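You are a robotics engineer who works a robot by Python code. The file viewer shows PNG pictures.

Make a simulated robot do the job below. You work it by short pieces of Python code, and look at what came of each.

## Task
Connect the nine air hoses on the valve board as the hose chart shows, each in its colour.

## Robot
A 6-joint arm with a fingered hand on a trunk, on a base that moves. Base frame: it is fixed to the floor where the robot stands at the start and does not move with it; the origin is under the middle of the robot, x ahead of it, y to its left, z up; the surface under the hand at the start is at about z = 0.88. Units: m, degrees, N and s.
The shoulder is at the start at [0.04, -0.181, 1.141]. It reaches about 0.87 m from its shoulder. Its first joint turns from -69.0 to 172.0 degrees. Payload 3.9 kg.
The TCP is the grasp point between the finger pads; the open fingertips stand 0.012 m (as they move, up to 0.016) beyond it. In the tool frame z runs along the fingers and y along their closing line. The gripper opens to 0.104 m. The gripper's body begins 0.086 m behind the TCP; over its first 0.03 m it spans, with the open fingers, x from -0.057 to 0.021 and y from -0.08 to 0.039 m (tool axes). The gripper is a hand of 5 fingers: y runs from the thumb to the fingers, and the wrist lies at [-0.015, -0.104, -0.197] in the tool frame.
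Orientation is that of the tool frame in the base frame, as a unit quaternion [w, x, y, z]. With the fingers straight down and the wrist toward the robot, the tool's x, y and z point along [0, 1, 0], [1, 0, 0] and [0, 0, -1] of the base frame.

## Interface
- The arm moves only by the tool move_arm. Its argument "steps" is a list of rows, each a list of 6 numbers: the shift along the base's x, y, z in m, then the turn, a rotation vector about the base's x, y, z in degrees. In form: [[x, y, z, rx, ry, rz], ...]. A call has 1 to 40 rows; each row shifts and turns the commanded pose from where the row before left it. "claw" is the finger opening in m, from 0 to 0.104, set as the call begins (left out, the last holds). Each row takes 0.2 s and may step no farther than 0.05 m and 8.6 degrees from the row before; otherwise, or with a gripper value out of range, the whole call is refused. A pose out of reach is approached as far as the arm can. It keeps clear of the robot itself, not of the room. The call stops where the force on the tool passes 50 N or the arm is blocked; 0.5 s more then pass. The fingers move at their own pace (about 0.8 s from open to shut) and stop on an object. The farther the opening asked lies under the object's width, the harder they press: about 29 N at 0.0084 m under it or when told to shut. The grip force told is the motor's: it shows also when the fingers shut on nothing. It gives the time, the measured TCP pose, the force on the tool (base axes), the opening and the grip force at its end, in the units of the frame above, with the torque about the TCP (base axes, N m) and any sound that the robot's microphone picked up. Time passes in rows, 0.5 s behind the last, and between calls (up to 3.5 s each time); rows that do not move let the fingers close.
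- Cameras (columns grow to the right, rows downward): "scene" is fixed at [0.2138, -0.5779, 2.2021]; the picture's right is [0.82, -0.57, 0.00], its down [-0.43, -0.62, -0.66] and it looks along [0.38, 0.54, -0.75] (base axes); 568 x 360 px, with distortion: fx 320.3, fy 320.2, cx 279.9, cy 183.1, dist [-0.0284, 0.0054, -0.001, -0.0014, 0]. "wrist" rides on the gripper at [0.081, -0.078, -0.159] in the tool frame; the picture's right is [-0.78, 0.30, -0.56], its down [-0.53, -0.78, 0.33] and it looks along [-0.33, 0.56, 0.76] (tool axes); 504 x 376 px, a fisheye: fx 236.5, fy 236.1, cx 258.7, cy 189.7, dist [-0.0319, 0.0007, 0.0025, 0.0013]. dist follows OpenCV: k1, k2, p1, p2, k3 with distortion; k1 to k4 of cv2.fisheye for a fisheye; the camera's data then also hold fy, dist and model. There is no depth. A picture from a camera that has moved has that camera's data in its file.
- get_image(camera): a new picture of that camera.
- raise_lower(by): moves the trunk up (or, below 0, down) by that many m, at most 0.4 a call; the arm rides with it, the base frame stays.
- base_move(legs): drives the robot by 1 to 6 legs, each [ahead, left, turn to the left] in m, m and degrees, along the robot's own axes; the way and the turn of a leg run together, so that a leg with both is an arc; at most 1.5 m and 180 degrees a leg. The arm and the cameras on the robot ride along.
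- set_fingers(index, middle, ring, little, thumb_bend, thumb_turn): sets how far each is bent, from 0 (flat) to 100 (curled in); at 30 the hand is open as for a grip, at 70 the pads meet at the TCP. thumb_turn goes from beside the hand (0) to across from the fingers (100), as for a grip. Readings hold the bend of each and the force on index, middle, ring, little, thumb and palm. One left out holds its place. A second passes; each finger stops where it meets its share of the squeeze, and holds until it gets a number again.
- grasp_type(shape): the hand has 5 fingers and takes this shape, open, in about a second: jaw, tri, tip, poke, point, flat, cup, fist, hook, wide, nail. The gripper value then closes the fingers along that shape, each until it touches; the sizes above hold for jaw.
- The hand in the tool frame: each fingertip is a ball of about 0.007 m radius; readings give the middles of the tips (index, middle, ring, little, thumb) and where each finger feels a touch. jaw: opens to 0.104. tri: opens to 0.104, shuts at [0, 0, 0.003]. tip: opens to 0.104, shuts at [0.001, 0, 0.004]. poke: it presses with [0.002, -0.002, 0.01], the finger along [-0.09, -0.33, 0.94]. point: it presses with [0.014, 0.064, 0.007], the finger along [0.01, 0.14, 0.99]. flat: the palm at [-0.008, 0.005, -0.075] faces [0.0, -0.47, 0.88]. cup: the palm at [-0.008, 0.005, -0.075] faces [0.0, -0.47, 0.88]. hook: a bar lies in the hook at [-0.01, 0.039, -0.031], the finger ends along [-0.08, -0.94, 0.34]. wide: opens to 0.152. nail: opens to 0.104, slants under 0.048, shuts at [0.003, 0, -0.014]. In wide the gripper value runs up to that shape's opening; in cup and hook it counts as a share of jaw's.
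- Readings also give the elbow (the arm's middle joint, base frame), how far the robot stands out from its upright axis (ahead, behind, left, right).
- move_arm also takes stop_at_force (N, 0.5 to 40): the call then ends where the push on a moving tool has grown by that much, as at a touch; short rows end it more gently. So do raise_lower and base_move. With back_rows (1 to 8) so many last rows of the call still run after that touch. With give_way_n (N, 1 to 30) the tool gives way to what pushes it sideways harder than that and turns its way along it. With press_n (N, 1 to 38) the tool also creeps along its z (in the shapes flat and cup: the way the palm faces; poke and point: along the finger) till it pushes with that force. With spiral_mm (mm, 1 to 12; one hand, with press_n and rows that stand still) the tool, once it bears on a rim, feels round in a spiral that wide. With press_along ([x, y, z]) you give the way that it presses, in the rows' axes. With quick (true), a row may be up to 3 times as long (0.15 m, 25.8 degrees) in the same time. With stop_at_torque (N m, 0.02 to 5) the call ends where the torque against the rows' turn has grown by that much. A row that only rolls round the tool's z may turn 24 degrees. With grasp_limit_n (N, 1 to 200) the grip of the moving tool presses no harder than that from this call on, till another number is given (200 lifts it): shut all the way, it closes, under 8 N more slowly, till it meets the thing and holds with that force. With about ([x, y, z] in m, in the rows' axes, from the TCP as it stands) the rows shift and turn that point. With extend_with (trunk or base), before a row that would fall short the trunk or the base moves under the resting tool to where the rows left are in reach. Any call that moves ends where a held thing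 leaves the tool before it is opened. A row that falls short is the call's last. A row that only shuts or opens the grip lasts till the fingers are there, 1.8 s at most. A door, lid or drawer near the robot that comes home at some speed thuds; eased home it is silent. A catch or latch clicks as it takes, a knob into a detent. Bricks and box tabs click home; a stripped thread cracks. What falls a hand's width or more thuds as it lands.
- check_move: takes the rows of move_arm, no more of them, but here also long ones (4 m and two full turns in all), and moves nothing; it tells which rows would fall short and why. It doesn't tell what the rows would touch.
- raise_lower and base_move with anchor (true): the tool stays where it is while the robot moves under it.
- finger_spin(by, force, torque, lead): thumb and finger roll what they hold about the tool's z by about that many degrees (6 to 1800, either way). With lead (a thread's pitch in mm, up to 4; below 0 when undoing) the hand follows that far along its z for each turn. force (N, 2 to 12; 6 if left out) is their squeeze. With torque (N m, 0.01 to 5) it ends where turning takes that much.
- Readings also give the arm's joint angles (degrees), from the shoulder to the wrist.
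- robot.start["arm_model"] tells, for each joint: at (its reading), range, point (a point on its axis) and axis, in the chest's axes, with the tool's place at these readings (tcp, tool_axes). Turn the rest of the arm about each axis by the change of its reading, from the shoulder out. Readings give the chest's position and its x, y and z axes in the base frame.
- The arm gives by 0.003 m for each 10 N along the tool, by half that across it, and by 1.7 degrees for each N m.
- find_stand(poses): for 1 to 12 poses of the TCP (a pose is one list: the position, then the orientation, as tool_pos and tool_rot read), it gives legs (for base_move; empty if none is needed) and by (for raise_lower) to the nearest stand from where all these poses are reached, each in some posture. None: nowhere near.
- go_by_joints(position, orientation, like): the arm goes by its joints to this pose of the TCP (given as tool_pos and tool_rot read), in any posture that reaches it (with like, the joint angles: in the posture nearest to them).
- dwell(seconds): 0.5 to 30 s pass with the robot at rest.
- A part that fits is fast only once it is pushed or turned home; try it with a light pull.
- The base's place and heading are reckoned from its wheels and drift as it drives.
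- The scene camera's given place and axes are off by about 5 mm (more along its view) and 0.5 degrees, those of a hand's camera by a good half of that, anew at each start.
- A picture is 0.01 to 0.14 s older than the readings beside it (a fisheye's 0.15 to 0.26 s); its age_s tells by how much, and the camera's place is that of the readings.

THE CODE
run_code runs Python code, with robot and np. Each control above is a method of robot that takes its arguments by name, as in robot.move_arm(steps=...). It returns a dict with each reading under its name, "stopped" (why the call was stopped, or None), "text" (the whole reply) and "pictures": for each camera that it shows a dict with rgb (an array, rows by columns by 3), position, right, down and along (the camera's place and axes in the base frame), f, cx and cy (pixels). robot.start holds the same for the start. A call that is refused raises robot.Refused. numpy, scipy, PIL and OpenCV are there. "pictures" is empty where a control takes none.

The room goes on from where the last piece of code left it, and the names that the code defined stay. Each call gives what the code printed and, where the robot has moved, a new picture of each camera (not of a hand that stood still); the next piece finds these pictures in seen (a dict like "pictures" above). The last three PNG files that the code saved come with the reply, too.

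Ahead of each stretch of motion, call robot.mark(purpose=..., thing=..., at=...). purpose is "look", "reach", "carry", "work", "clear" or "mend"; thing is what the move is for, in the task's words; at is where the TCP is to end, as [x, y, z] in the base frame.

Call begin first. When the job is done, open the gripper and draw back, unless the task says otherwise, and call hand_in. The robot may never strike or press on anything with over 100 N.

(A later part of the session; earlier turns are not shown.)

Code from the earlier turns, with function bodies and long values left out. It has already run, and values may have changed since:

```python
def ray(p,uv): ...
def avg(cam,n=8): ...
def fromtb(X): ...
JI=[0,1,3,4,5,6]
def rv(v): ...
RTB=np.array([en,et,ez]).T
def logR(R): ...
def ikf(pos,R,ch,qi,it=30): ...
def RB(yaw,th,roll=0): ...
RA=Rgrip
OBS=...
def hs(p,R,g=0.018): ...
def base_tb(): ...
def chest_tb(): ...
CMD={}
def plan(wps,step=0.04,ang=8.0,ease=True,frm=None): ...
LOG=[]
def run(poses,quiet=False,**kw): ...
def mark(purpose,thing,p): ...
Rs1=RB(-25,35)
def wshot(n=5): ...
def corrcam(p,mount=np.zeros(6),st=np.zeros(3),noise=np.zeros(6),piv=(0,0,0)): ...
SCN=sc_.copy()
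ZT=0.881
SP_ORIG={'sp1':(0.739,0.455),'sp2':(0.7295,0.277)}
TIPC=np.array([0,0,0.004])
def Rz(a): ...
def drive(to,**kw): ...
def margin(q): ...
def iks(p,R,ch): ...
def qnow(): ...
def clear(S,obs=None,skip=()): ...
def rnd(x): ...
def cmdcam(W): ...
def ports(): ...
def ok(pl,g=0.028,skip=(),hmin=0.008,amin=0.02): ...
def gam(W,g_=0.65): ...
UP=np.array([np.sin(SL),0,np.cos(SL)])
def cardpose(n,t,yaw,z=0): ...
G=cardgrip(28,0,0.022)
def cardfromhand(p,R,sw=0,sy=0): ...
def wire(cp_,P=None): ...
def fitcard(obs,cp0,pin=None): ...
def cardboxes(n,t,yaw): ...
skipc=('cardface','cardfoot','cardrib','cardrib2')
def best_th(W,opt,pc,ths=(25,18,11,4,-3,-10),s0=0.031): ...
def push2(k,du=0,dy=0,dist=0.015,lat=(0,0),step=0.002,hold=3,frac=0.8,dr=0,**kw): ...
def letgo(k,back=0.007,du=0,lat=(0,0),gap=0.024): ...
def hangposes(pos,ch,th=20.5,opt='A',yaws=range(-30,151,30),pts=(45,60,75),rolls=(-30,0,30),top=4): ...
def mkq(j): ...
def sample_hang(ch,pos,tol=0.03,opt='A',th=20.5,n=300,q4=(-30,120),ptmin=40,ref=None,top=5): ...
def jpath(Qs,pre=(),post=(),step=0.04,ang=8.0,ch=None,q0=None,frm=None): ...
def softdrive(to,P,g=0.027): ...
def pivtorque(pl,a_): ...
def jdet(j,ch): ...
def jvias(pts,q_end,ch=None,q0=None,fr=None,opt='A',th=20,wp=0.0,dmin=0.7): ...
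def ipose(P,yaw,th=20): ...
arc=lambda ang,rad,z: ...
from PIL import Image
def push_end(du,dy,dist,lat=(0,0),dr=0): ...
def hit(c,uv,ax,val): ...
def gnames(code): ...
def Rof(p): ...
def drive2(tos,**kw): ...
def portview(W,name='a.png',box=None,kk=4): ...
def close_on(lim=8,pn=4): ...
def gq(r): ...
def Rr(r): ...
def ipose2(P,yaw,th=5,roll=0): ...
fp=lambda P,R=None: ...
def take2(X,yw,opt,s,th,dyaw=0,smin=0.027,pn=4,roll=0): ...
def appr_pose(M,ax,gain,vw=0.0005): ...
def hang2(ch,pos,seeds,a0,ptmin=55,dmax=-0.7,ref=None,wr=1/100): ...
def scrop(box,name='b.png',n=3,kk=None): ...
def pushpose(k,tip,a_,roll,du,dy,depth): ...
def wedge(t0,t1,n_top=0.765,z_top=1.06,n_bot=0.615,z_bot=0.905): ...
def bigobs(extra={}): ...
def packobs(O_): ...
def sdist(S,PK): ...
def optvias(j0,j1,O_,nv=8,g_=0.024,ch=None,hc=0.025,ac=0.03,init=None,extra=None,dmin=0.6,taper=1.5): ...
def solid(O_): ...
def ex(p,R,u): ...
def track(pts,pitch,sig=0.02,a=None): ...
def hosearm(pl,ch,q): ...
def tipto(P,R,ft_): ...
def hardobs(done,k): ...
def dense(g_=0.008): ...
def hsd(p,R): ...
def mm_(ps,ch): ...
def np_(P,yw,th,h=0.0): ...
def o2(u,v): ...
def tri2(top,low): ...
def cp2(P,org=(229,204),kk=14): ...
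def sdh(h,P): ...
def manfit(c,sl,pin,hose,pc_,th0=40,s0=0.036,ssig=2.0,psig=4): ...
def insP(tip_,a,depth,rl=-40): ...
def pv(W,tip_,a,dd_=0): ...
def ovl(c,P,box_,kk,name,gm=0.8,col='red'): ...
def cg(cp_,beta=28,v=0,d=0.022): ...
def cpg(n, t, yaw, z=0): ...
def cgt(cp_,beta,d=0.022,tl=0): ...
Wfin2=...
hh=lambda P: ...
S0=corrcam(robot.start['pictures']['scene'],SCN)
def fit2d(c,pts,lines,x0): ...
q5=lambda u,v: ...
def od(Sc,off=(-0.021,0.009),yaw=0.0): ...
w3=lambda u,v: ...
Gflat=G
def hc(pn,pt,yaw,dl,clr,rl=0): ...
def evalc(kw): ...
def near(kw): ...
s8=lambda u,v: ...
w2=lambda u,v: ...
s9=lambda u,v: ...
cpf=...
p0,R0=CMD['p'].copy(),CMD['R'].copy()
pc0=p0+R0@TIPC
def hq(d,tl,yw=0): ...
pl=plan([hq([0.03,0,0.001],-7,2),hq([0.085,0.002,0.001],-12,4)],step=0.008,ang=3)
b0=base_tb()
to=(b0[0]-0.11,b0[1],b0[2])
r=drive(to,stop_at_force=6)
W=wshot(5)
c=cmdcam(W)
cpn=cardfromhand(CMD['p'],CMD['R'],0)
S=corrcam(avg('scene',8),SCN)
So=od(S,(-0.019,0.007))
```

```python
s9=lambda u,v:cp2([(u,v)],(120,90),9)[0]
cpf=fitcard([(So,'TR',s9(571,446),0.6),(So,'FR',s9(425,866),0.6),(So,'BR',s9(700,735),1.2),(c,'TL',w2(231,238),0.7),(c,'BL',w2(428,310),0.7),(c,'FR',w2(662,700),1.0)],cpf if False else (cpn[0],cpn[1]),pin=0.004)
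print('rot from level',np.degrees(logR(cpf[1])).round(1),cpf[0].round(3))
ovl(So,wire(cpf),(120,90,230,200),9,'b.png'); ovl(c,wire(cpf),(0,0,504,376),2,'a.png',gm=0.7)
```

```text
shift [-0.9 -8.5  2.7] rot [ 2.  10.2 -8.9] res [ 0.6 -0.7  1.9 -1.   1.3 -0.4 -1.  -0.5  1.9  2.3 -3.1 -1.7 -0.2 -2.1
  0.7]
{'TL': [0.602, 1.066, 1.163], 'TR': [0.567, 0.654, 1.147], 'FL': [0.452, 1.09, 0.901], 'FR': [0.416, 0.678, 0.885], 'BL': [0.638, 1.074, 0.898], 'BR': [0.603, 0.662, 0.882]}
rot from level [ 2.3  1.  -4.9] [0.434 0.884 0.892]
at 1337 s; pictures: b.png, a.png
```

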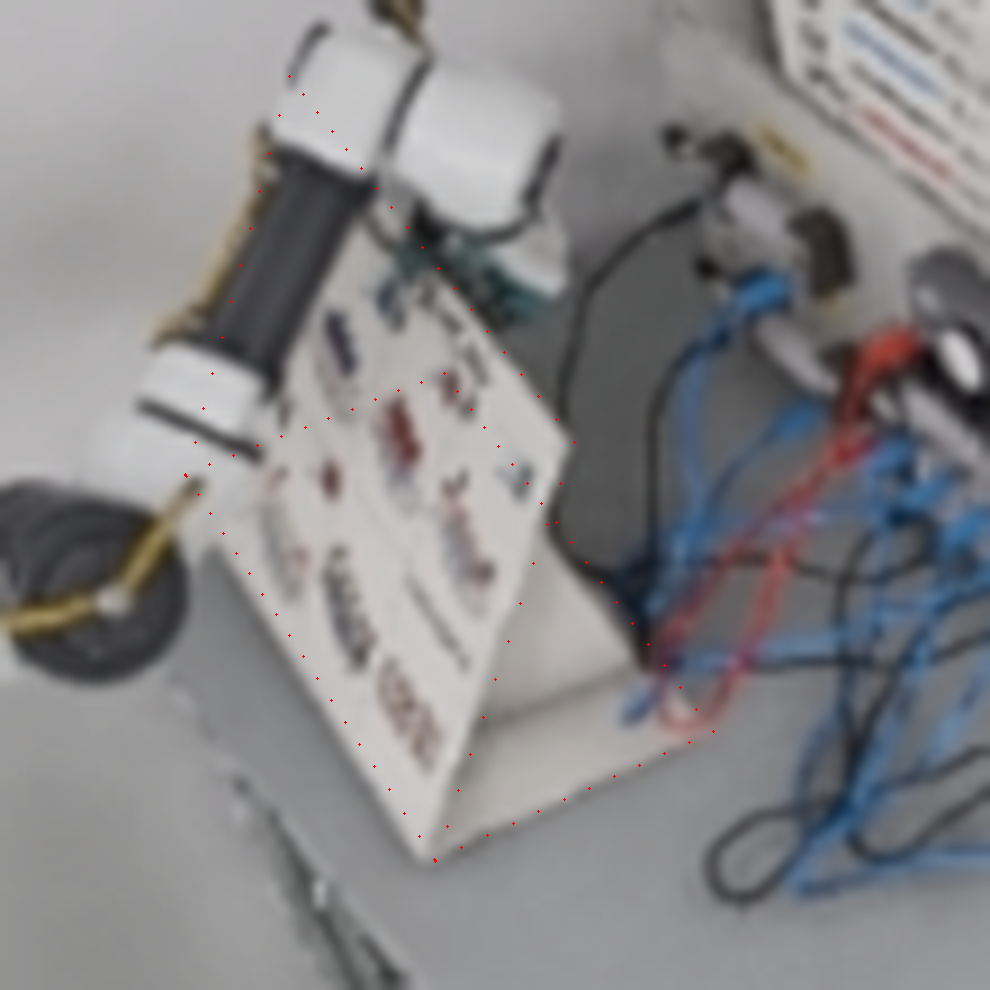

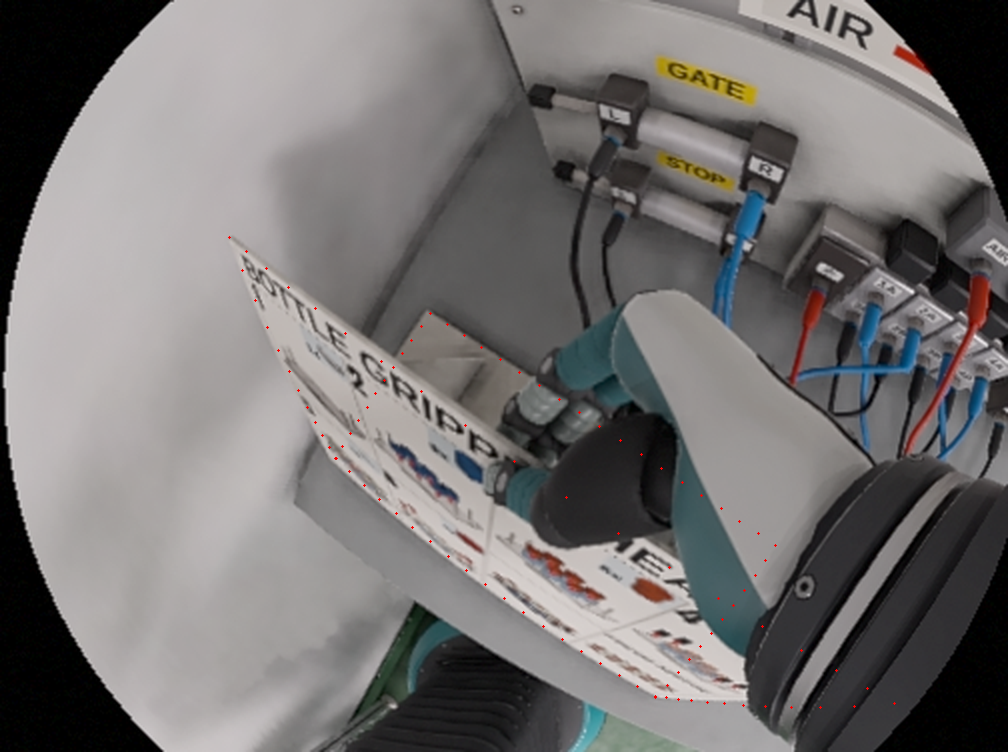

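```python
ch=chest_tb()
for opt in 'BA':
  for th in (30,40,50,60):
    R=RB(0,th) if opt=='B' else RA(0,th,0)
    print(opt,th,[[(q[JI].round().astype(int).tolist(),round(margin(q))) for q in iks(np.array(P),R,ch) if margin(q)>0 and abs(q[4])<130][:1] for P in ((0.44,0.81,0.965),(0.52,0.81,0.965),(0.605,0.81,0.965))])
print(qnow()[JI].round())
```

```text
B 30 [[([-4, 31, 118, 35, -64, -47], 26)], [([9, 32, 102, 43, -63, -56], 38)], [([25, 31, 79, 48, -63, -70], 43)]]
B 40 [[([-8, 26, 120, 25, -56, -52], 24)], [([3, 30, 106, 34, -55, -58], 33)], [([19, 30, 85, 43, -54, -71], 41)]]
B 50 [[([-12, 21, 120, 16, -47, -58], 22)], [([-1, 26, 107, 26, -45, -62], 27)], [([13, 28, 89, 37, -44, -73], 37)]]
B 60 [[([-15, 16, 118, 8, -35, -63], 17)], [([-4, 23, 106, 18, -34, -65], 24)], [([9, 26, 89, 31, -32, -77], 33)]]
A 30 [[([18, -8, 84, -55, -102, 129], 3)], [([29, -1, 68, -47, -98, 132], 13)], [([44, 5, 41, -43, -88, 138], 24)]]
A 40 [[], [([24, -2, 70, -54, -92, 140], 10)], [([39, 4, 47, -50, -83, 145], 20)]]
A 50 [[], [([20, -3, 71, -62, -85, 149], 8)], [([34, 3, 48, -57, -78, 155], 17)]]
A 60 [[], [([18, -3, 68, -70, -80, 161], 8)], [([31, 3, 47, -66, -74, 167], 5)]]
[ 53.  31.  65.  52. -98.  40.]
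at 1337 s; pictures: none, as the robot has not moved
```

```python
p0,R0=CMD['p'].copy(),CMD['R'].copy()
pl=plan([(p0+[-0.004,0.008,-0.007],R0)],step=0.004)
mark('mend','stand card',pl[-1][0])
r=run(pl,hold=3,stop_at_force=5); print(r['torque'])
if r['mean force'][2]>-1.2 if 'mean force' in r else True:
    mark('clear','stand card',pl[-1][0]+[0.02,0,0.04])
    r=run([],hold=2,claw=0.05)
W=wshot(5); c=cmdcam(W); S=corrcam(avg('scene',8),SCN); So=od(S,(-0.019,0.007))
cpn=cardpose(0.432,0.884,-4.9); ovl(So,wire(cpn),(120,90,230,200),9,'b.png'); ovl(c,wire(cpn),(0,0,504,376),2,'a.png',gm=0.7)
```

```text
t 1338.6 stop: None | tcp [0.5756 0.8735 1.1308] err mm [-0.5 -0.2  1.8] [-0.2  0.  -0. ] | F [-1.4  0.2  2.7] gap 0.0005 grip 27.6 ff [15.5, 7.5, 1.4, 0.0, 26.8, 0.0]
    {'mean force': [-1.2, -0.17, 1.78], 'touch': [[0.0067, 0.0039, 0.0034], [-0.0089, -0.0003, 0.0045], [-0.0254, -0.0069, -0.0003], None, [-0.0013, -0.0016, 0.0015]]}
[-0.08, -0.02, -0.04]
t 1340.6 stop: None | tcp [0.5758 0.8738 1.1306] err mm [-0.2  0.2  1.1] [ 0.1  0.1 -0.1] | F [ 0.2 -0.  -0.8] gap 0.0498 grip 0.1 ff [0.0, 0.1, 0.1, 0.1, 0.1, 0.0]
    {'mean force': [-0.52, 0.06, 0.33]}
at 1341 s; pictures: scene, wrist, b.png, a.png
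```

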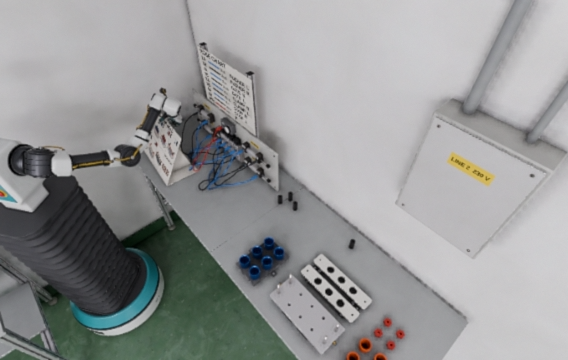

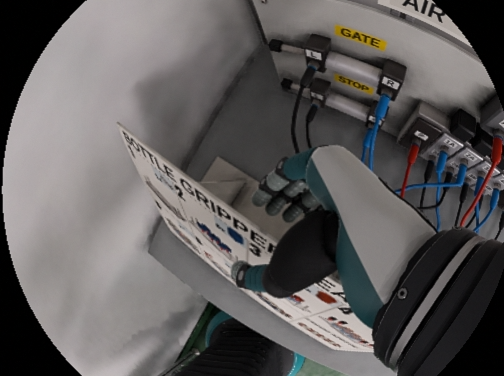

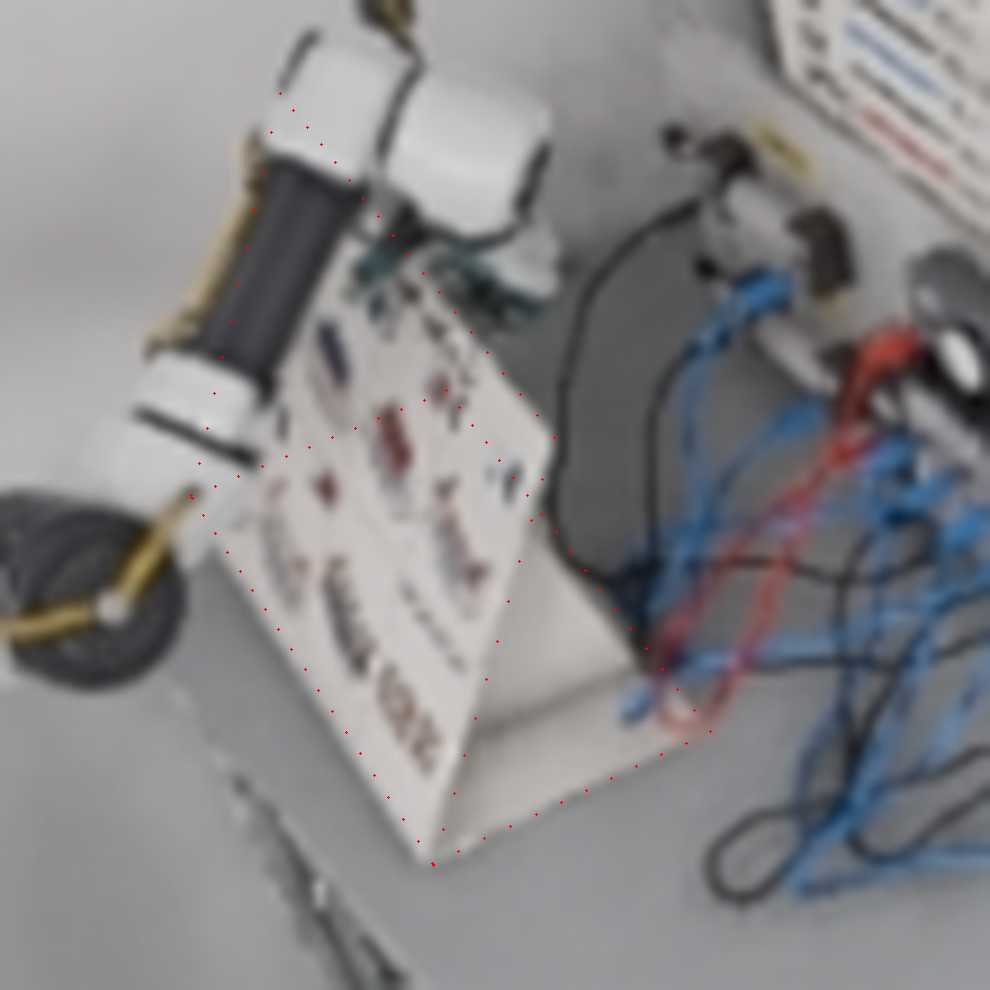

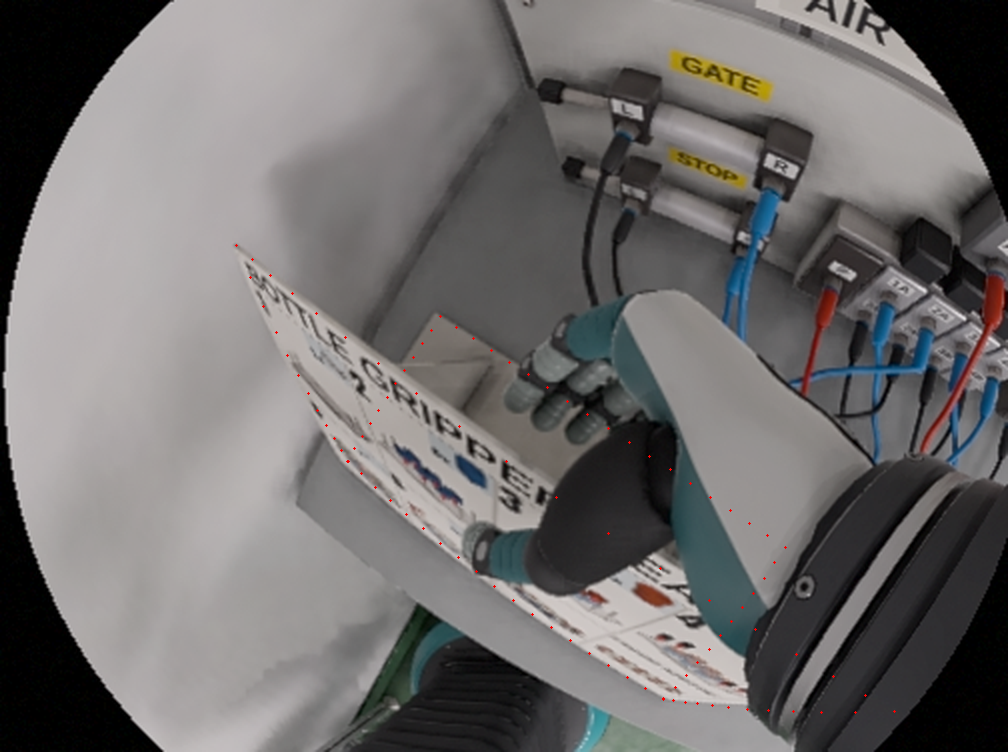

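```python
OBS.update(cardboxes(0.432,0.884,-4.9)); ch=chest_tb(); p0,R0=CMD['p'].copy(),CMD['R'].copy()
up=cpn[1]@UP; b1=(p0+up*0.03,R0); b2=(p0+up*0.06+[-0.012,0,0.005],R0)
Rp=RB(-1,55); TH=0.075
def facept(cp_,t_,h):  # point on the card's face at height h
    o,Rc=cp_; v=(t_-o[1]-Rc[1,0]*0.554*h)/Rc[1,1]; return o+Rc@np.array([0.554*h,v,h])
Fp=facept(cpn,0.815,TH); ps=(Fp-Rp[:,2]*0.012+[-0.022,0,0],Rp); print(Fp.round(3),ps[0].round(3),rnd(clear(hs(*ps,0.1))))
q_=qnow()
for x in (b1,b2): q_,e=ikf(*x,ch,q_,60)
j0=q_[JI]; j1=max([q for q in iks(*ps,ch) if q[5]<0],key=margin)[JI]; print(e,j0.round(),j1.round(),jdet(j0,ch),jdet(j1,ch),[rnd(clear(hs(*x,0.07))) for x in (b1,b2)])
O_=solid(bigobs())
mid=max([q for q in iks(np.array([0.47,0.83,1.13]),RB(5,40,-10),ch) if q[5]<0] or [mkq((j0+j1)/2)],key=margin)[JI]; print(mid.round())
V=optvias(j0,j1,O_,nv=9,g_=0.1,hc=0.03,ac=0.04,init=[mid])
pl=jpath(V+[ps],pre=[b1,b2])
print(ok(pl,0.1,hmin=0.005)); print([(p.round(2).tolist(),rnd(clear(hs(p,R,0.1)))[0]) for p,R in pl[::2]])
```

```text
[0.468 0.815 0.956] [0.436 0.815 0.963] (0.017, 'cardface', 12)
2.638916650832727e-05 [  62.   30.   58.   49. -101.   38.] [-13.  15. 119.  10. -42. -61.] -2.6304628825110314 -1.305398424878052 [(0.029, 'cardface', 12), (0.037, 'cardface', 1)]
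[ 18.  28. 126.  32. -95. -54.]
cost 14.6 [[56, 32, 65, 63, -86, 20], [41, 35, 80, 81, -59, -10], [27, 35, 98, 78, -47, -30], [11, 32, 114, 57, -44, -44], [-7, 22, 121, 27, -43, -55]]
rows 24 ikerr 0.000 jump 9 margin (14, 1, [62, 30, 58, 49, -101, 37]) arm (0.038, 'cardface', 6, 12) hand (0.017, 'cardface', 12, 23) end [-13, 15, 119, 10, -42, -61]
True
[([0.59, 0.87, 1.15], 0.04), ([0.6, 0.88, 1.19], 0.053), ([0.6, 0.9, 1.19], 0.051), ([0.6, 0.91, 1.2], 0.042), ([0.6, 0.93, 1.21], 0.034), ([0.59, 0.94, 1.21], 0.028), ([0.56, 0.95, 1.2], 0.031), ([0.54, 0.95, 1.18], 0.031), ([0.51, 0.93, 1.14], 0.031), ([0.48, 0.91, 1.09], 0.032), ([0.46, 0.87, 1.03], 0.023), ([0.44, 0.82, 0.97], 0.017)]
at 1341 s; pictures: scene, wrist
```

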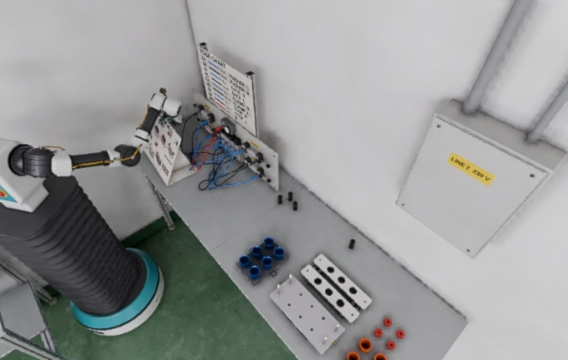

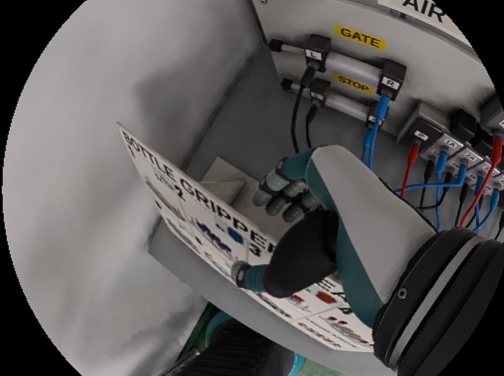

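```python
PT_=np.array([b2[0],(0.55,0.865,1.195),(0.49,0.845,1.13),(0.455,0.825,1.04),ps[0]]); us=np.r_[0,np.cumsum(np.linalg.norm(np.diff(PT_,axis=0),axis=1))]; us/=us[-1]
ex=lambda p,R,u:(p-np.array([np.interp(u,us,PT_[:,i]) for i in range(3)]))/0.012
V2=optvias(j0,j1,O_,nv=9,g_=0.1,hc=0.028,ac=0.035,init=[mid],extra=ex)
pl2=jpath(V2+[ps],pre=[b1,b2])
good=ok(pl2,0.1,hmin=0.005); print([(p.round(2).tolist(),rnd(clear(hs(p,R,0.1)))[0]) for p,R in pl2[::2]])
```

```text
cost 9.9 [[52, 31, 80, 48, -100, 23], [31, 33, 111, 41, -91, -5], [14, 31, 123, 31, -79, -24], [0, 27, 126, 22, -66, -40], [-10, 20, 122, 14, -50, -54]]
rows 20 ikerr 0.000 jump 10 margin (14, 1, [62, 30, 58, 49, -101, 38]) arm (0.102, 'cardface', 5, 0) hand (0.017, 'cardface', 12, 19) end [-13, 15, 119, 10, -42, -61]
[([0.59, 0.87, 1.15], 0.04), ([0.59, 0.87, 1.19], 0.046), ([0.57, 0.87, 1.19], 0.039), ([0.56, 0.87, 1.19], 0.031), ([0.54, 0.86, 1.18], 0.028), ([0.52, 0.86, 1.17], 0.028), ([0.5, 0.85, 1.15], 0.028), ([0.48, 0.84, 1.11], 0.036), ([0.46, 0.83, 1.05], 0.037), ([0.44, 0.82, 0.98], 0.021)]
at 1341 s; pictures: scene, wrist
```

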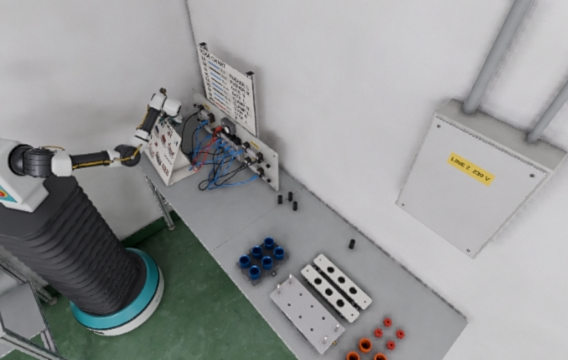

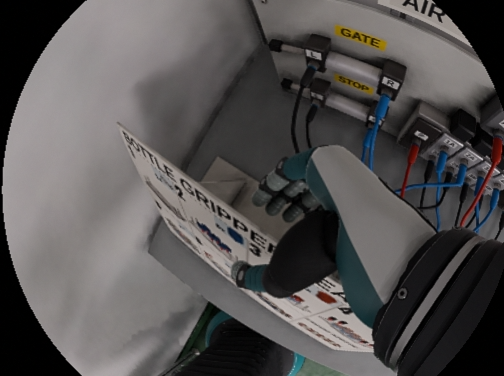

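```python
if good:
    mark('mend','stand card',ps[0]+[0.16,-0.012,0]); r=run(pl2,claw=0.10)
    if not r['stopped']:
        pl=plan([(ps[0]+[0.078,-0.005,0],Rp)],step=0.01)
        r=run(pl,hold=2,stop_at_force=10); print(r['torque'],r.get('touch'))
    W=wshot(5); c=cmdcam(W); S=corrcam(avg('scene',8),SCN); ovl(S,wire(cardpose(0.592,0.84,0)),(130,90,240,200),9,'b.png')
```

```text
t 1345.7 stop: None | tcp [0.4349 0.8165 0.9654] err mm [-1.   1.3  2.5] [ 0.   0.  -0.1] | F [ 0.8 -0.2  0. ] gap 0.0958 grip 0.0 ff [0.0, 0.0, 0.1, 0.0, 0.0, 0.0]
t 1349.8 stop: None | tcp [0.5133 0.8105 0.9642] err mm [-0.6  0.3  1.3] [ 0.1 -0.2  0. ] | F [-4.2  0.6  2.6] gap 0.0926 grip 0.0 ff [0.0, 3.2, 0.0, 0.0, 1.6, 0.1]
    {'mean force': [-3.7, 0.05, 3.03], 'touch': [None, [-0.0152, 0.0595, 0.0127], None, None, [-0.003, -0.0581, 0.0091]]}
[0.09, -0.05, 0.08] [None, [-0.0152, 0.0595, 0.0127], None, None, [-0.003, -0.0581, 0.0091]]
at 1355 s; pictures: scene, wrist, b.png
```

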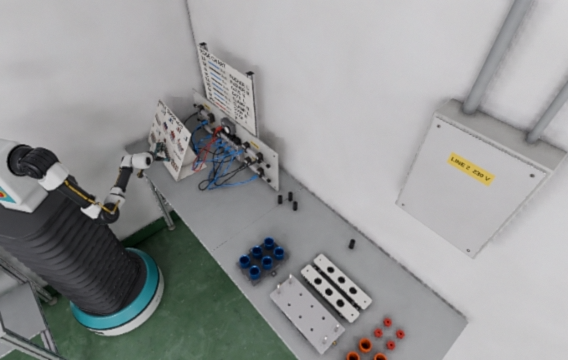

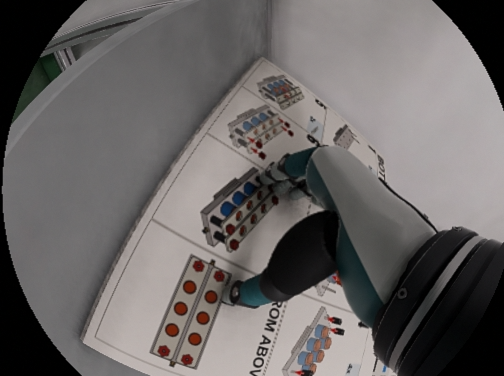

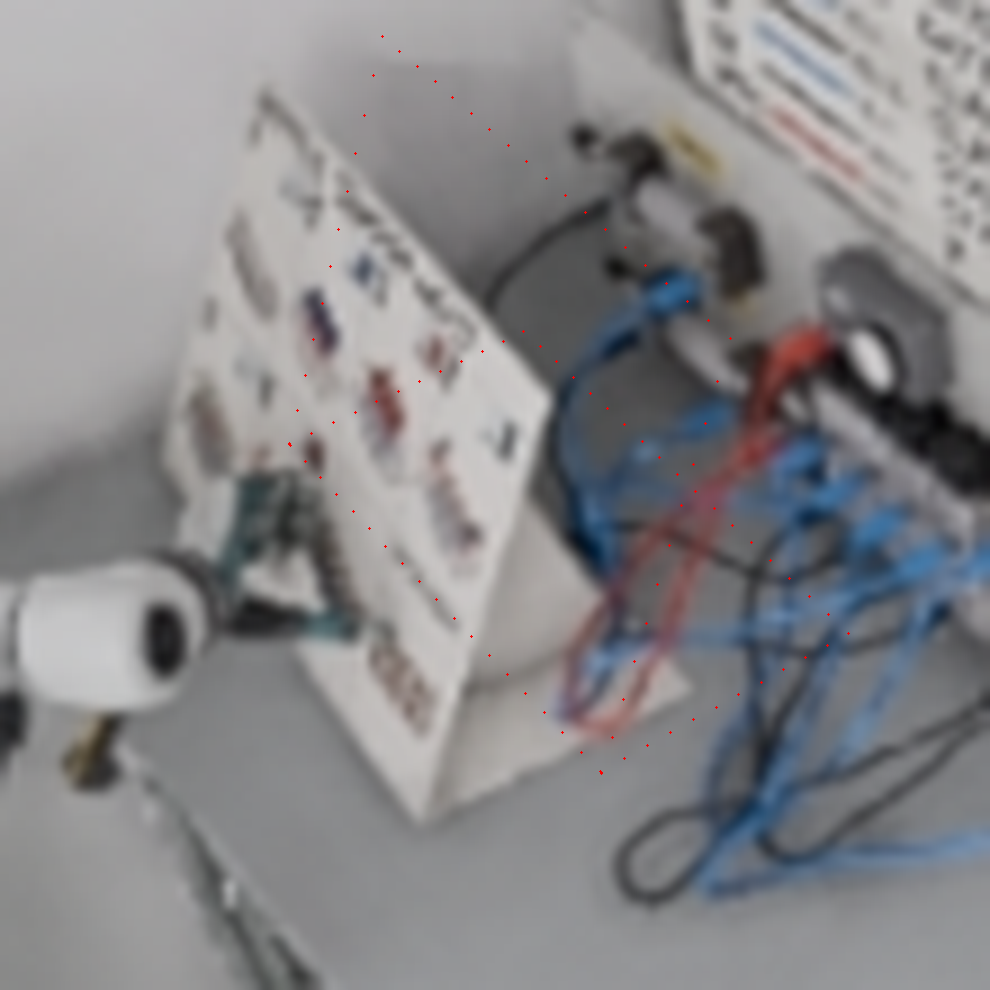

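```python
s9=lambda u,v:cp2([(u,v)],(130,90),9)[0]
x=fit2d(S,[('TL',s9(263,86)),('TR',s9(551,398)),('FR',s9(421,826)),('BR',s9(692,688)),('FL',s9(160,463))],[],[0.5,0.87,-2])
dn=0.582-x[0]; dt=np.clip(0.855-x[1],-0.012,0); print(dn,dt)
p0=CMD['p'].copy(); Rp2=RB(0.5,55)
pl=plan([(p0+[dn,dt,0.001],Rp2)],step=0.01)
r=run(pl,hold=3,stop_at_force=9); print(r['torque'],r.get('touch'))
W=wshot(5); c=cmdcam(W); S=corrcam(avg('scene',8),SCN); ovl(S,wire(cardpose(0.592,0.84,0)),(140,85,250,195),9,'b.png')
```

```text
[ 0.4998  0.8725 -3.9206] [-0.7 -2.  -0.2  0.1  0.3  0.1  0.1  0.6  0.6  0.9]
0.08223953129067485 -0.012
t 1361.3 stop: None | tcp [0.5945 0.8002 0.9655] err mm [-1.5  1.9  1.2] [-0.  -0.1 -0.1] | F [-3.1  1.3  1.2] gap 0.089 grip 0.0 ff [0.0, 2.3, 0.0, 0.0, 2.0, 0.0]
    {'mean force': [-3.88, 0.52, 2.07], 'touch': [None, [-0.0149, 0.0589, 0.0122], None, None, [-0.0036, -0.0581, 0.0093]]}
[0.06, -0.02, -0.02] [None, [-0.0149, 0.0589, 0.0122], None, None, [-0.0036, -0.0581, 0.0093]]
at 1366 s; pictures: scene, wrist, b.png
```

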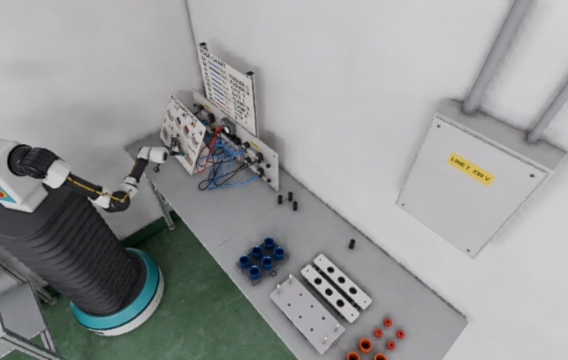

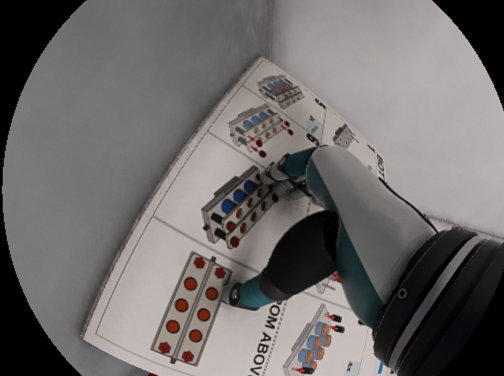

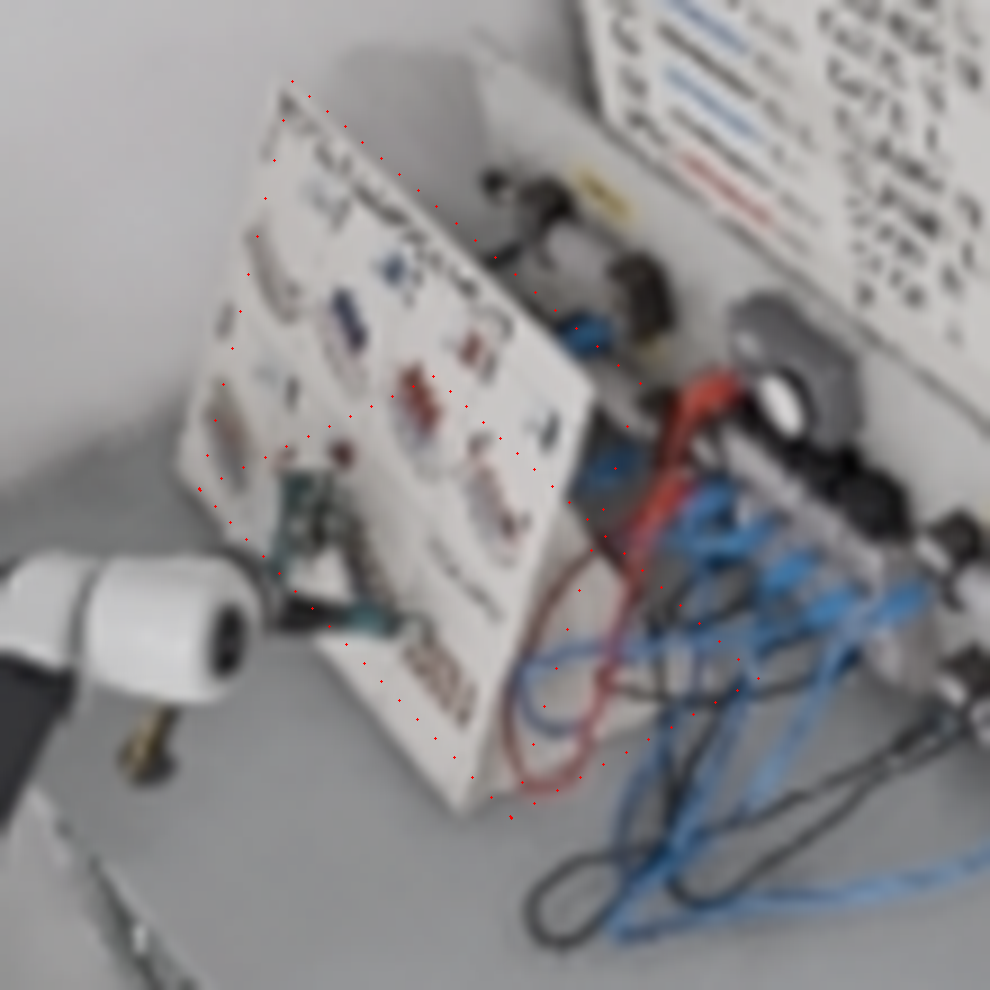

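```python
s9=lambda u,v:cp2([(u,v)],(140,85),9)[0]
x=fit2d(S,[('TL',s9(282,82)),('TR',s9(598,388)),('FR',s9(462,815)),('FL',s9(176,466))],[],[0.58,0.86,-2])
o,Rc=cardpose(*x); o0,R0_=cardpose(0.592,0.84,0)
for nm,P in (('front',[0,0,0]),('mid',[0.09,0,0.1]),('top',[0.147,0,0.266])): d=o+Rc@P-o0-np.array(P); print(nm,d.round(3),np.linalg.norm(d).round(3))
Image.fromarray(gam(S,0.7)['rgb'].astype(np.uint8)).crop((185,105,265,195)).resize((960,1080),Image.LANCZOS).save('a.png')
```

```text
[ 0.5803  0.8619 -2.7431] [-0.3 -1.  -0.4 -0.1  0.1  0.   0.8  1.1]
front [-0.012  0.022  0.   ] 0.025
mid [-0.012  0.018 -0.   ] 0.021
top [-0.012  0.015  0.   ] 0.019
at 1366 s; pictures: a.png
```

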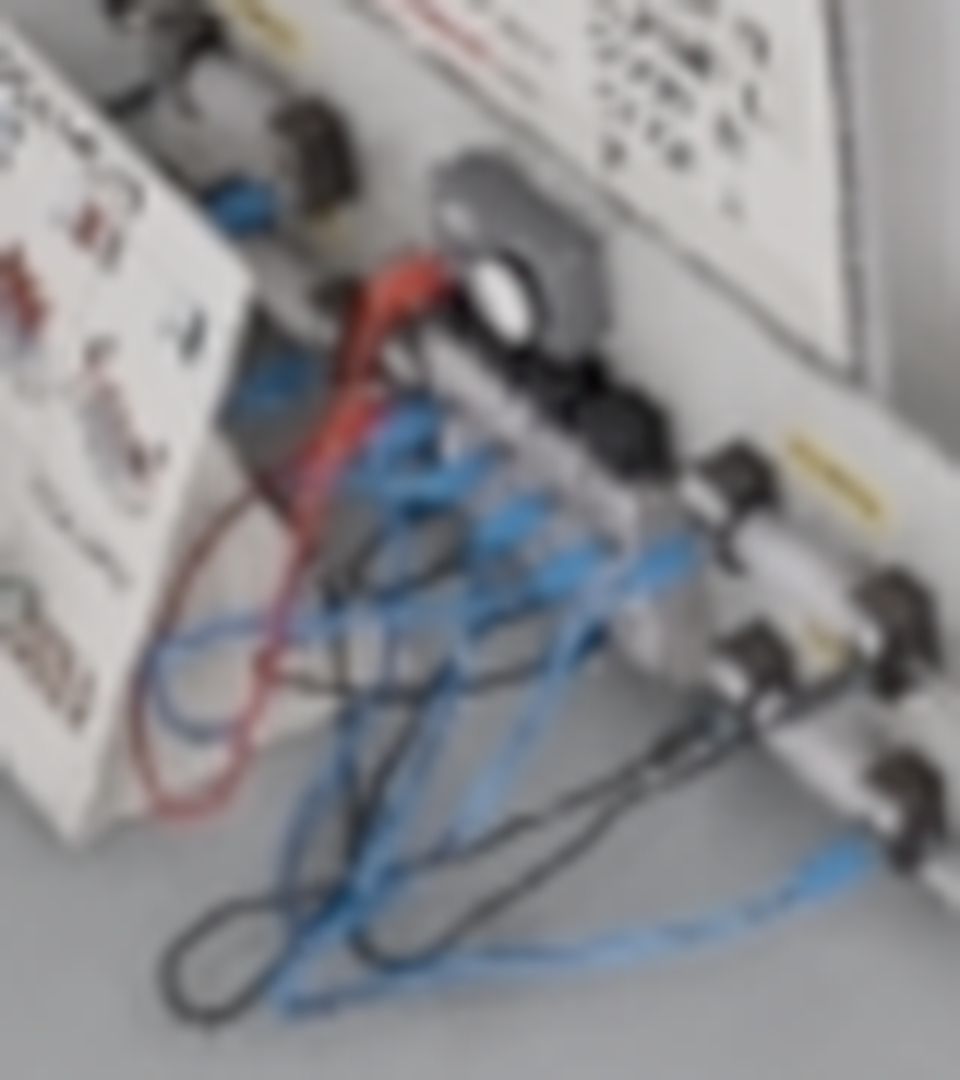

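```python
p0,R0=CMD['p'].copy(),CMD['R'].copy()
pl=plan([(p0+[-0.015,0,0.002],R0),(p0+[-0.05,-0.005,0.015],R0)],step=0.012)
mark('clear','stand card',pl[-1][0]); r=run(pl,hold=1)
W=wshot(5); c=cmdcam(W); S=corrcam(avg('scene',10),SCN); ovl(S,wire(cardpose(*x)),(140,85,250,195),9,'b.png')
```

```text
t 1368.5 stop: None | tcp [0.546  0.7946 0.9768] err mm [ 0.4  0.7 -2.8] [ 0.2 -0.1  0. ] | F [-0.1  0.2  0.3] gap 0.0968 grip 0.0 ff [0.1, 0.1, 0.1, 0.0, 0.1, 0.0]
at 1368 s; pictures: scene, wrist, b.png
```

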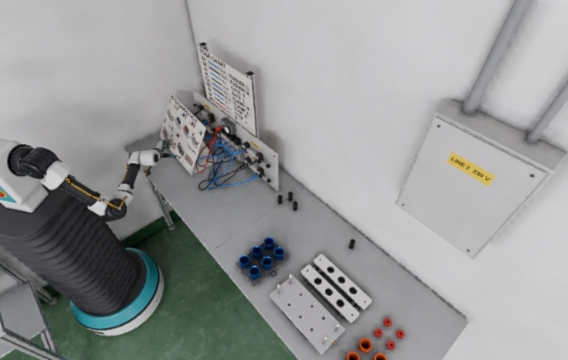

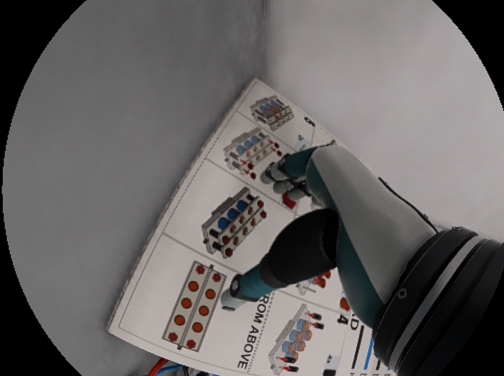

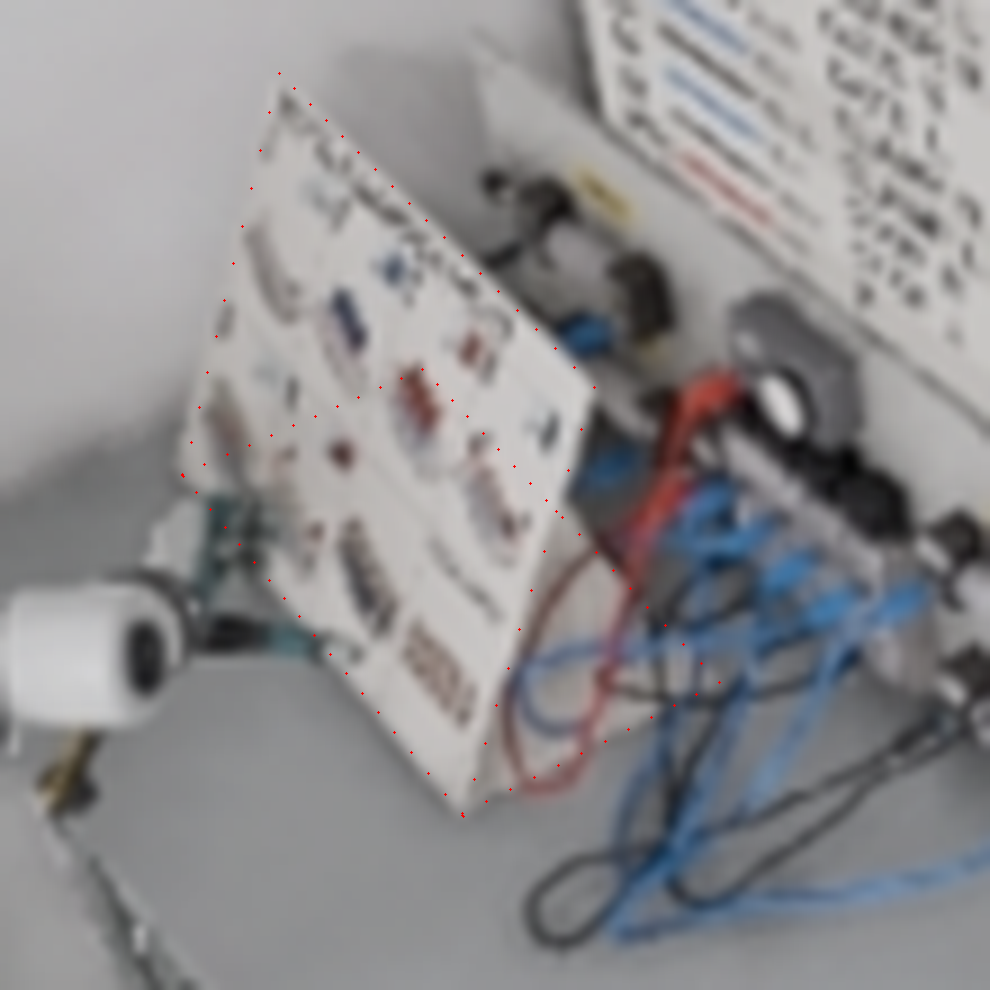

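```python
Scard=S
def spw(n,t,h=0.045,r=0.009): return fromtb(np.array([[n+r*np.cos(a),t+r*np.sin(a),ZT+z] for z in (0,h) for a in np.linspace(0,2*np.pi,8,endpoint=False)]))
P_=np.vstack([spw(*SP_ORIG['sp1']),spw(*SP_ORIG['sp2']),spw(0.875,0.163),spw(0.817,0.184)])
ovl(S0,P_,(210,140,310,220),10,'a.png'); ovl(S,P_,(210,140,310,220),10,'b.png')
print({k_:(OBS[k_][0].round(3),OBS[k_][1].round(3)) for k_ in ('sp1','sp2','sp3','sp4')},Rs1.round(2))
print([(round(r_['time_s'],1),round(r_['finger_gap'],4),r_['finger forces'],(np.array(r_['tool_pos'])@RTB).round(3).tolist(),np.round(r_['wrist_force'],1).tolist()) for r_ in LOG if r_.get('shape')=='tip'][:30])
```

```text
{'sp1': (array([0.875, 0.162, 0.907]), array([0.011, 0.011, 0.026])), 'sp2': (array([0.818, 0.183, 0.907]), array([0.011, 0.011, 0.026])), 'sp3': (array([0.852, 0.102, 0.907]), array([0.011, 0.011, 0.026])), 'sp4': (array([ 0.888, -0.238,  0.907]), array([0.011, 0.011, 0.026]))} [[-0.74  0.42  0.52]
 [ 0.35  0.91 -0.24]
 [-0.57  0.   -0.82]]
[(32.1, 0.0502, [0.0, 0.0, 0.0, 0.1, 0.0, 0.0], [0.715, 0.463, 0.978], [-0.6, -0.5, 0.4]), (33.3, 0.0503, [0.0, 0.1, 0.0, 0.0, 0.0, 0.0], [0.736, 0.455, 0.921], [-0.1, -0.6, -0.5]), (35.3, 0.0186, [10.6, 0.0, 0.1, 0.0, 10.6, 0.0], [0.736, 0.455, 0.921], [-0.6, 0.1, -0.6]), (38.5, 0.0183, [9.8, 0.0, 0.0, 0.0, 9.8, 0.1], [0.872, 0.162, 0.926], [1.1, 0.6, 0.0]), (40.0, 0.0183, [10.0, 0.1, 0.0, 0.1, 9.9, 0.1], [0.873, 0.163, 0.92], [0.0, 0.9, 1.0]), (42.2, 0.045, [0.0, 0.0, 0.0, 0.0, 0.1, 0.0], [0.873, 0.164, 0.921], [-0.3, 0.2, -0.8]), (45.0, 0.045, [0.0, 0.1, 0.1, 0.1, 0.0, 0.0], [0.722, 0.279, 0.963], [-1.4, 0.1, 0.3]), (46.1, 0.045, [0.1, 0.0, 0.0, 0.1, 0.0, 0.0], [0.727, 0.277, 0.922], [0.8, -0.7, 0.1]), (47.7, 0.0189, [8.0, 0.0, 0.1, 0.0, 7.7, 0.1], [0.727, 0.277, 0.922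], [0.2, 0.0, 0.2]), (49.6, 0.0161, [9.1, 0.0, 0.0, 0.0, 8.9, 0.0], [0.814, 0.184, 0.928], [0.0, -0.2, 0.4]), (50.8, 0.0161, [9.2, 0.0, 0.0, 0.1, 9.3, 0.0], [0.816, 0.184, 0.923], [0.1, -0.6, 1.7]), (52.4, 0.0403, [0.1, 0.1, 0.0, 0.0, 0.0, 0.0], [0.816, 0.184, 0.922], [-0.3, 0.0, 0.6]), (55.8, 0.0363, [0.0, 0.0, 0.0, 0.0, 0.0, 0.1], [0.648, 0.263, 0.954], [-0.5, -1.0, -0.4]), (60.3, 0.0363, [0.0, 0.1, 0.0, 0.0, 0.0, 0.1], [0.499, 0.809, 0.897], [0.3, -0.6, -0.1]), (61.8, 0.0394, [0.0, 0.0, 0.0, 0.1, 0.1, 0.0], [0.5, 0.809, 0.892], [-0.2, 0.3, 0.2]), (64.7, 0.0148, [18.5, 0.1, 0.0, 0.0, 18.7, 0.0], [0.499, 0.81, 0.892], [-0.4, 0.0, 0.6]), (67.3, 0.0148, [18.5, 0.1, 0.1, 0.0, 18.4, 0.1], [0.499, 0.7, 0.982], [0.3, -0.1, -0.4]), (73.0, 0.0137, [17.7, 0.1, 0.1, 0.1, 18.2, 0.0], [0.535, 0.8, 1.319], [-0.6, 0.0, 0.0]), (74.6, 0.0136, [17.8, 0.0, 0.0, 0.0, 18.0, 0.0], [0.54, 0.749, 1.479], [0.7, -0.3, -0.8])]
at 1368 s; pictures: a.png, b.png
```

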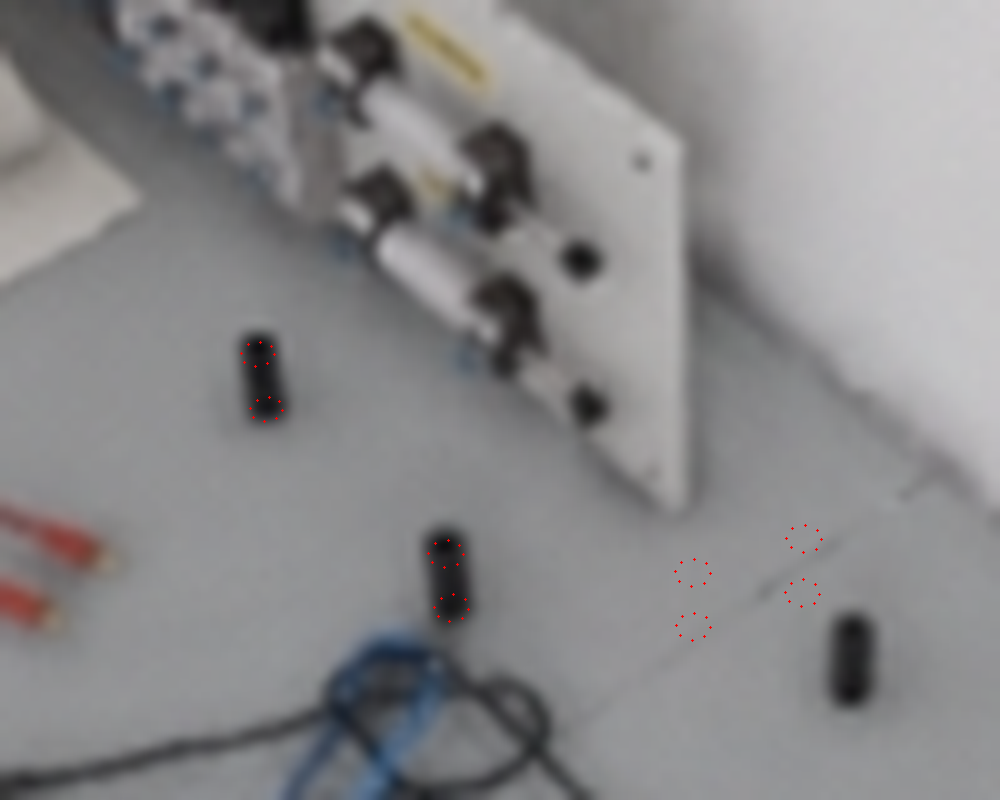

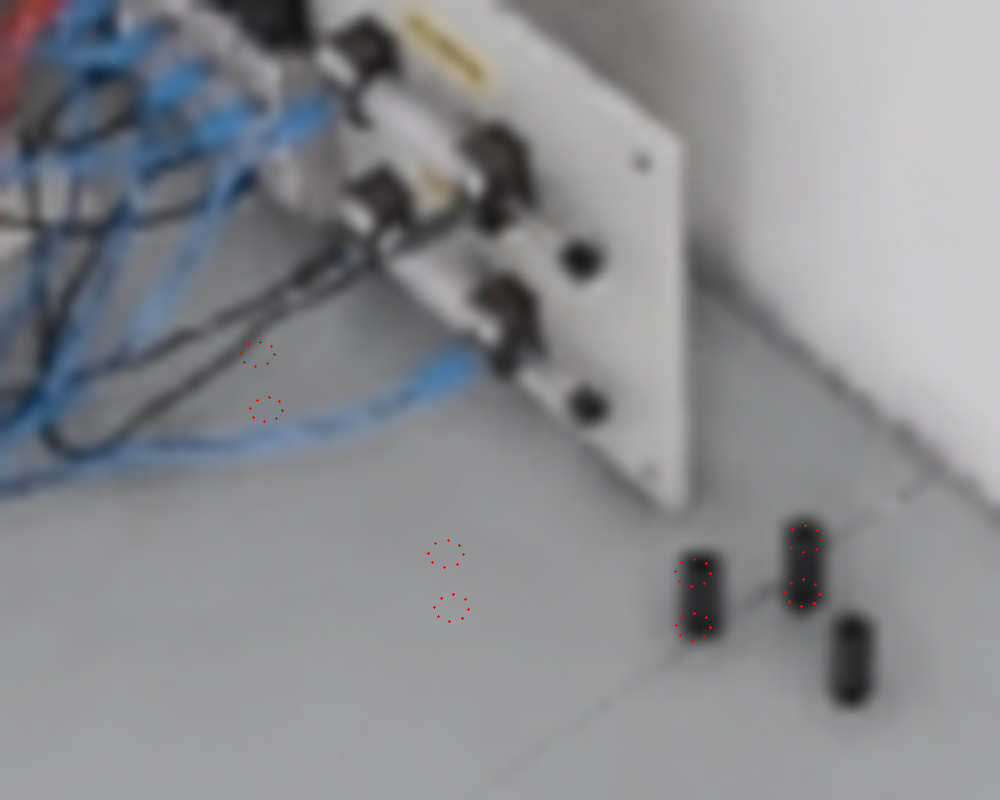

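```python
cw=cmdcam(Wfin2); w3=lambda P:cp2(P,(0,0),3); s10=lambda P:cp2(P,(210,140),10)
def tri_pt(ca,ua,cb,ub):
    A=ca['position']@RTB; B=cb['position']@RTB; da=ray(ca,ua)[0]@RTB; db=ray(cb,ub)[0]@RTB; a=np.linalg.lstsq(np.c_[da,-db],B-A,rcond=None)[0]; return (A+da*a[0]+B+db*a[1])/2,np.linalg.norm(A+da*a[0]-B-db*a[1])
def onz(c_,uv,z): A=c_['position']@RTB; d=ray(c_,uv)[0]@RTB; return A+d*(z-A[2])/d[2]
for nm,uw,us_ in (('sp2',(441,850),(701,596)),('sp1',(472,875),(803,565)),('sp3',(415,887),(851,660))):
    a=onz(cw,w3([uw])[0],ZT+0.026); b=onz(S,s10([us_])[0],ZT+0.026); print(nm,a.round(3),b.round(3),(a-b).round(3))
So=od(S,(-0.013,0.009))
def tri3(pw,ps_):
    T=s10(ps_); s=np.linspace(0,len(T)-1,150); T=np.array([np.interp(s,np.arange(len(T)),T[:,i]) for i in range(2)]).T; out=[]
    for u in w3(pw):
        b=min((tri_pt(cw,u,So,t_) for t_ in T),key=lambda z:z[1]); out.append(b[0]+[0.013,-0.009,0]); print(out[-1].round(3),round(b[1]*1e3,1),end='; ')
    print(); return np.array(out)
CR=tri3([(585,785),(555,765),(543,730),(541,690),(545,630),(555,560)],[(470,365),(420,385),(350,415),(260,440),(130,452),(0,490)])
PR=tri3([(605,913),(612,850),(618,760),(612,680),(595,590),(575,530)],[(470,212),(400,242),(330,278),(270,325),(200,390),(120,440),(80,455),(50,430)])
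PLf=tri3([(710,810),(680,750),(652,660),(645,580)],[(320,112),(270,140),(230,180),(180,270),(140,340),(50,410)])
CL=tri3([(705,712),(680,680),(655,620),(640,560)],[(350,250),(290,285),(220,320),(130,368),(60,395)])
print({k_:ports()[k_].round(3) for k_ in ('CLAMP R','CLAMP L','PUSHER R','PUSHER L')})
```

```text
sp2 [0.819 0.191 0.907] [0.82  0.181 0.907] [-0.001  0.01   0.   ]
sp1 [0.875 0.174 0.907] [0.873 0.162 0.907] [0.002 0.012 0.   ]
sp3 [0.851 0.114 0.907] [0.85  0.1   0.907] [ 0.001  0.015 -0.   ]
[0.808 0.366 0.937] 0.1; [0.766 0.371 0.941] 0.3; [0.738 0.384 0.933] 0.3; [0.717 0.403 0.922] 0.3; [0.688 0.432 0.909] 0.4; [0.656 0.466 0.898] 0.7; 
[0.79  0.369 1.048] 0.2; [0.772 0.396 1.019] 0.3; [0.749 0.429 0.977] 0.6; [0.726 0.451 0.939] 0.7; [0.687 0.472 0.904] 0.3; [0.652 0.485 0.89 ] 0.1; 
[0.752 0.475 1.037] 0.0; [0.73  0.479 1.008] 0.4; [0.704 0.489 0.963] 0.1; [0.685 0.506 0.924] 0.3; 
[0.802 0.476 0.938] 0.1; [0.763 0.48  0.934] 0.2; [0.717 0.493 0.923] 0.2; [0.682 0.508 0.909] 0.1; 
{'CLAMP R': array([0.79 , 0.374, 0.938]), 'CLAMP L': array([0.79 , 0.484, 0.938]), 'PUSHER R': array([0.79 , 0.374, 1.048]), 'PUSHER L': array([0.79 , 0.484, 1.048])}
at 1368 s; pictures: none, as the robot has not moved
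```

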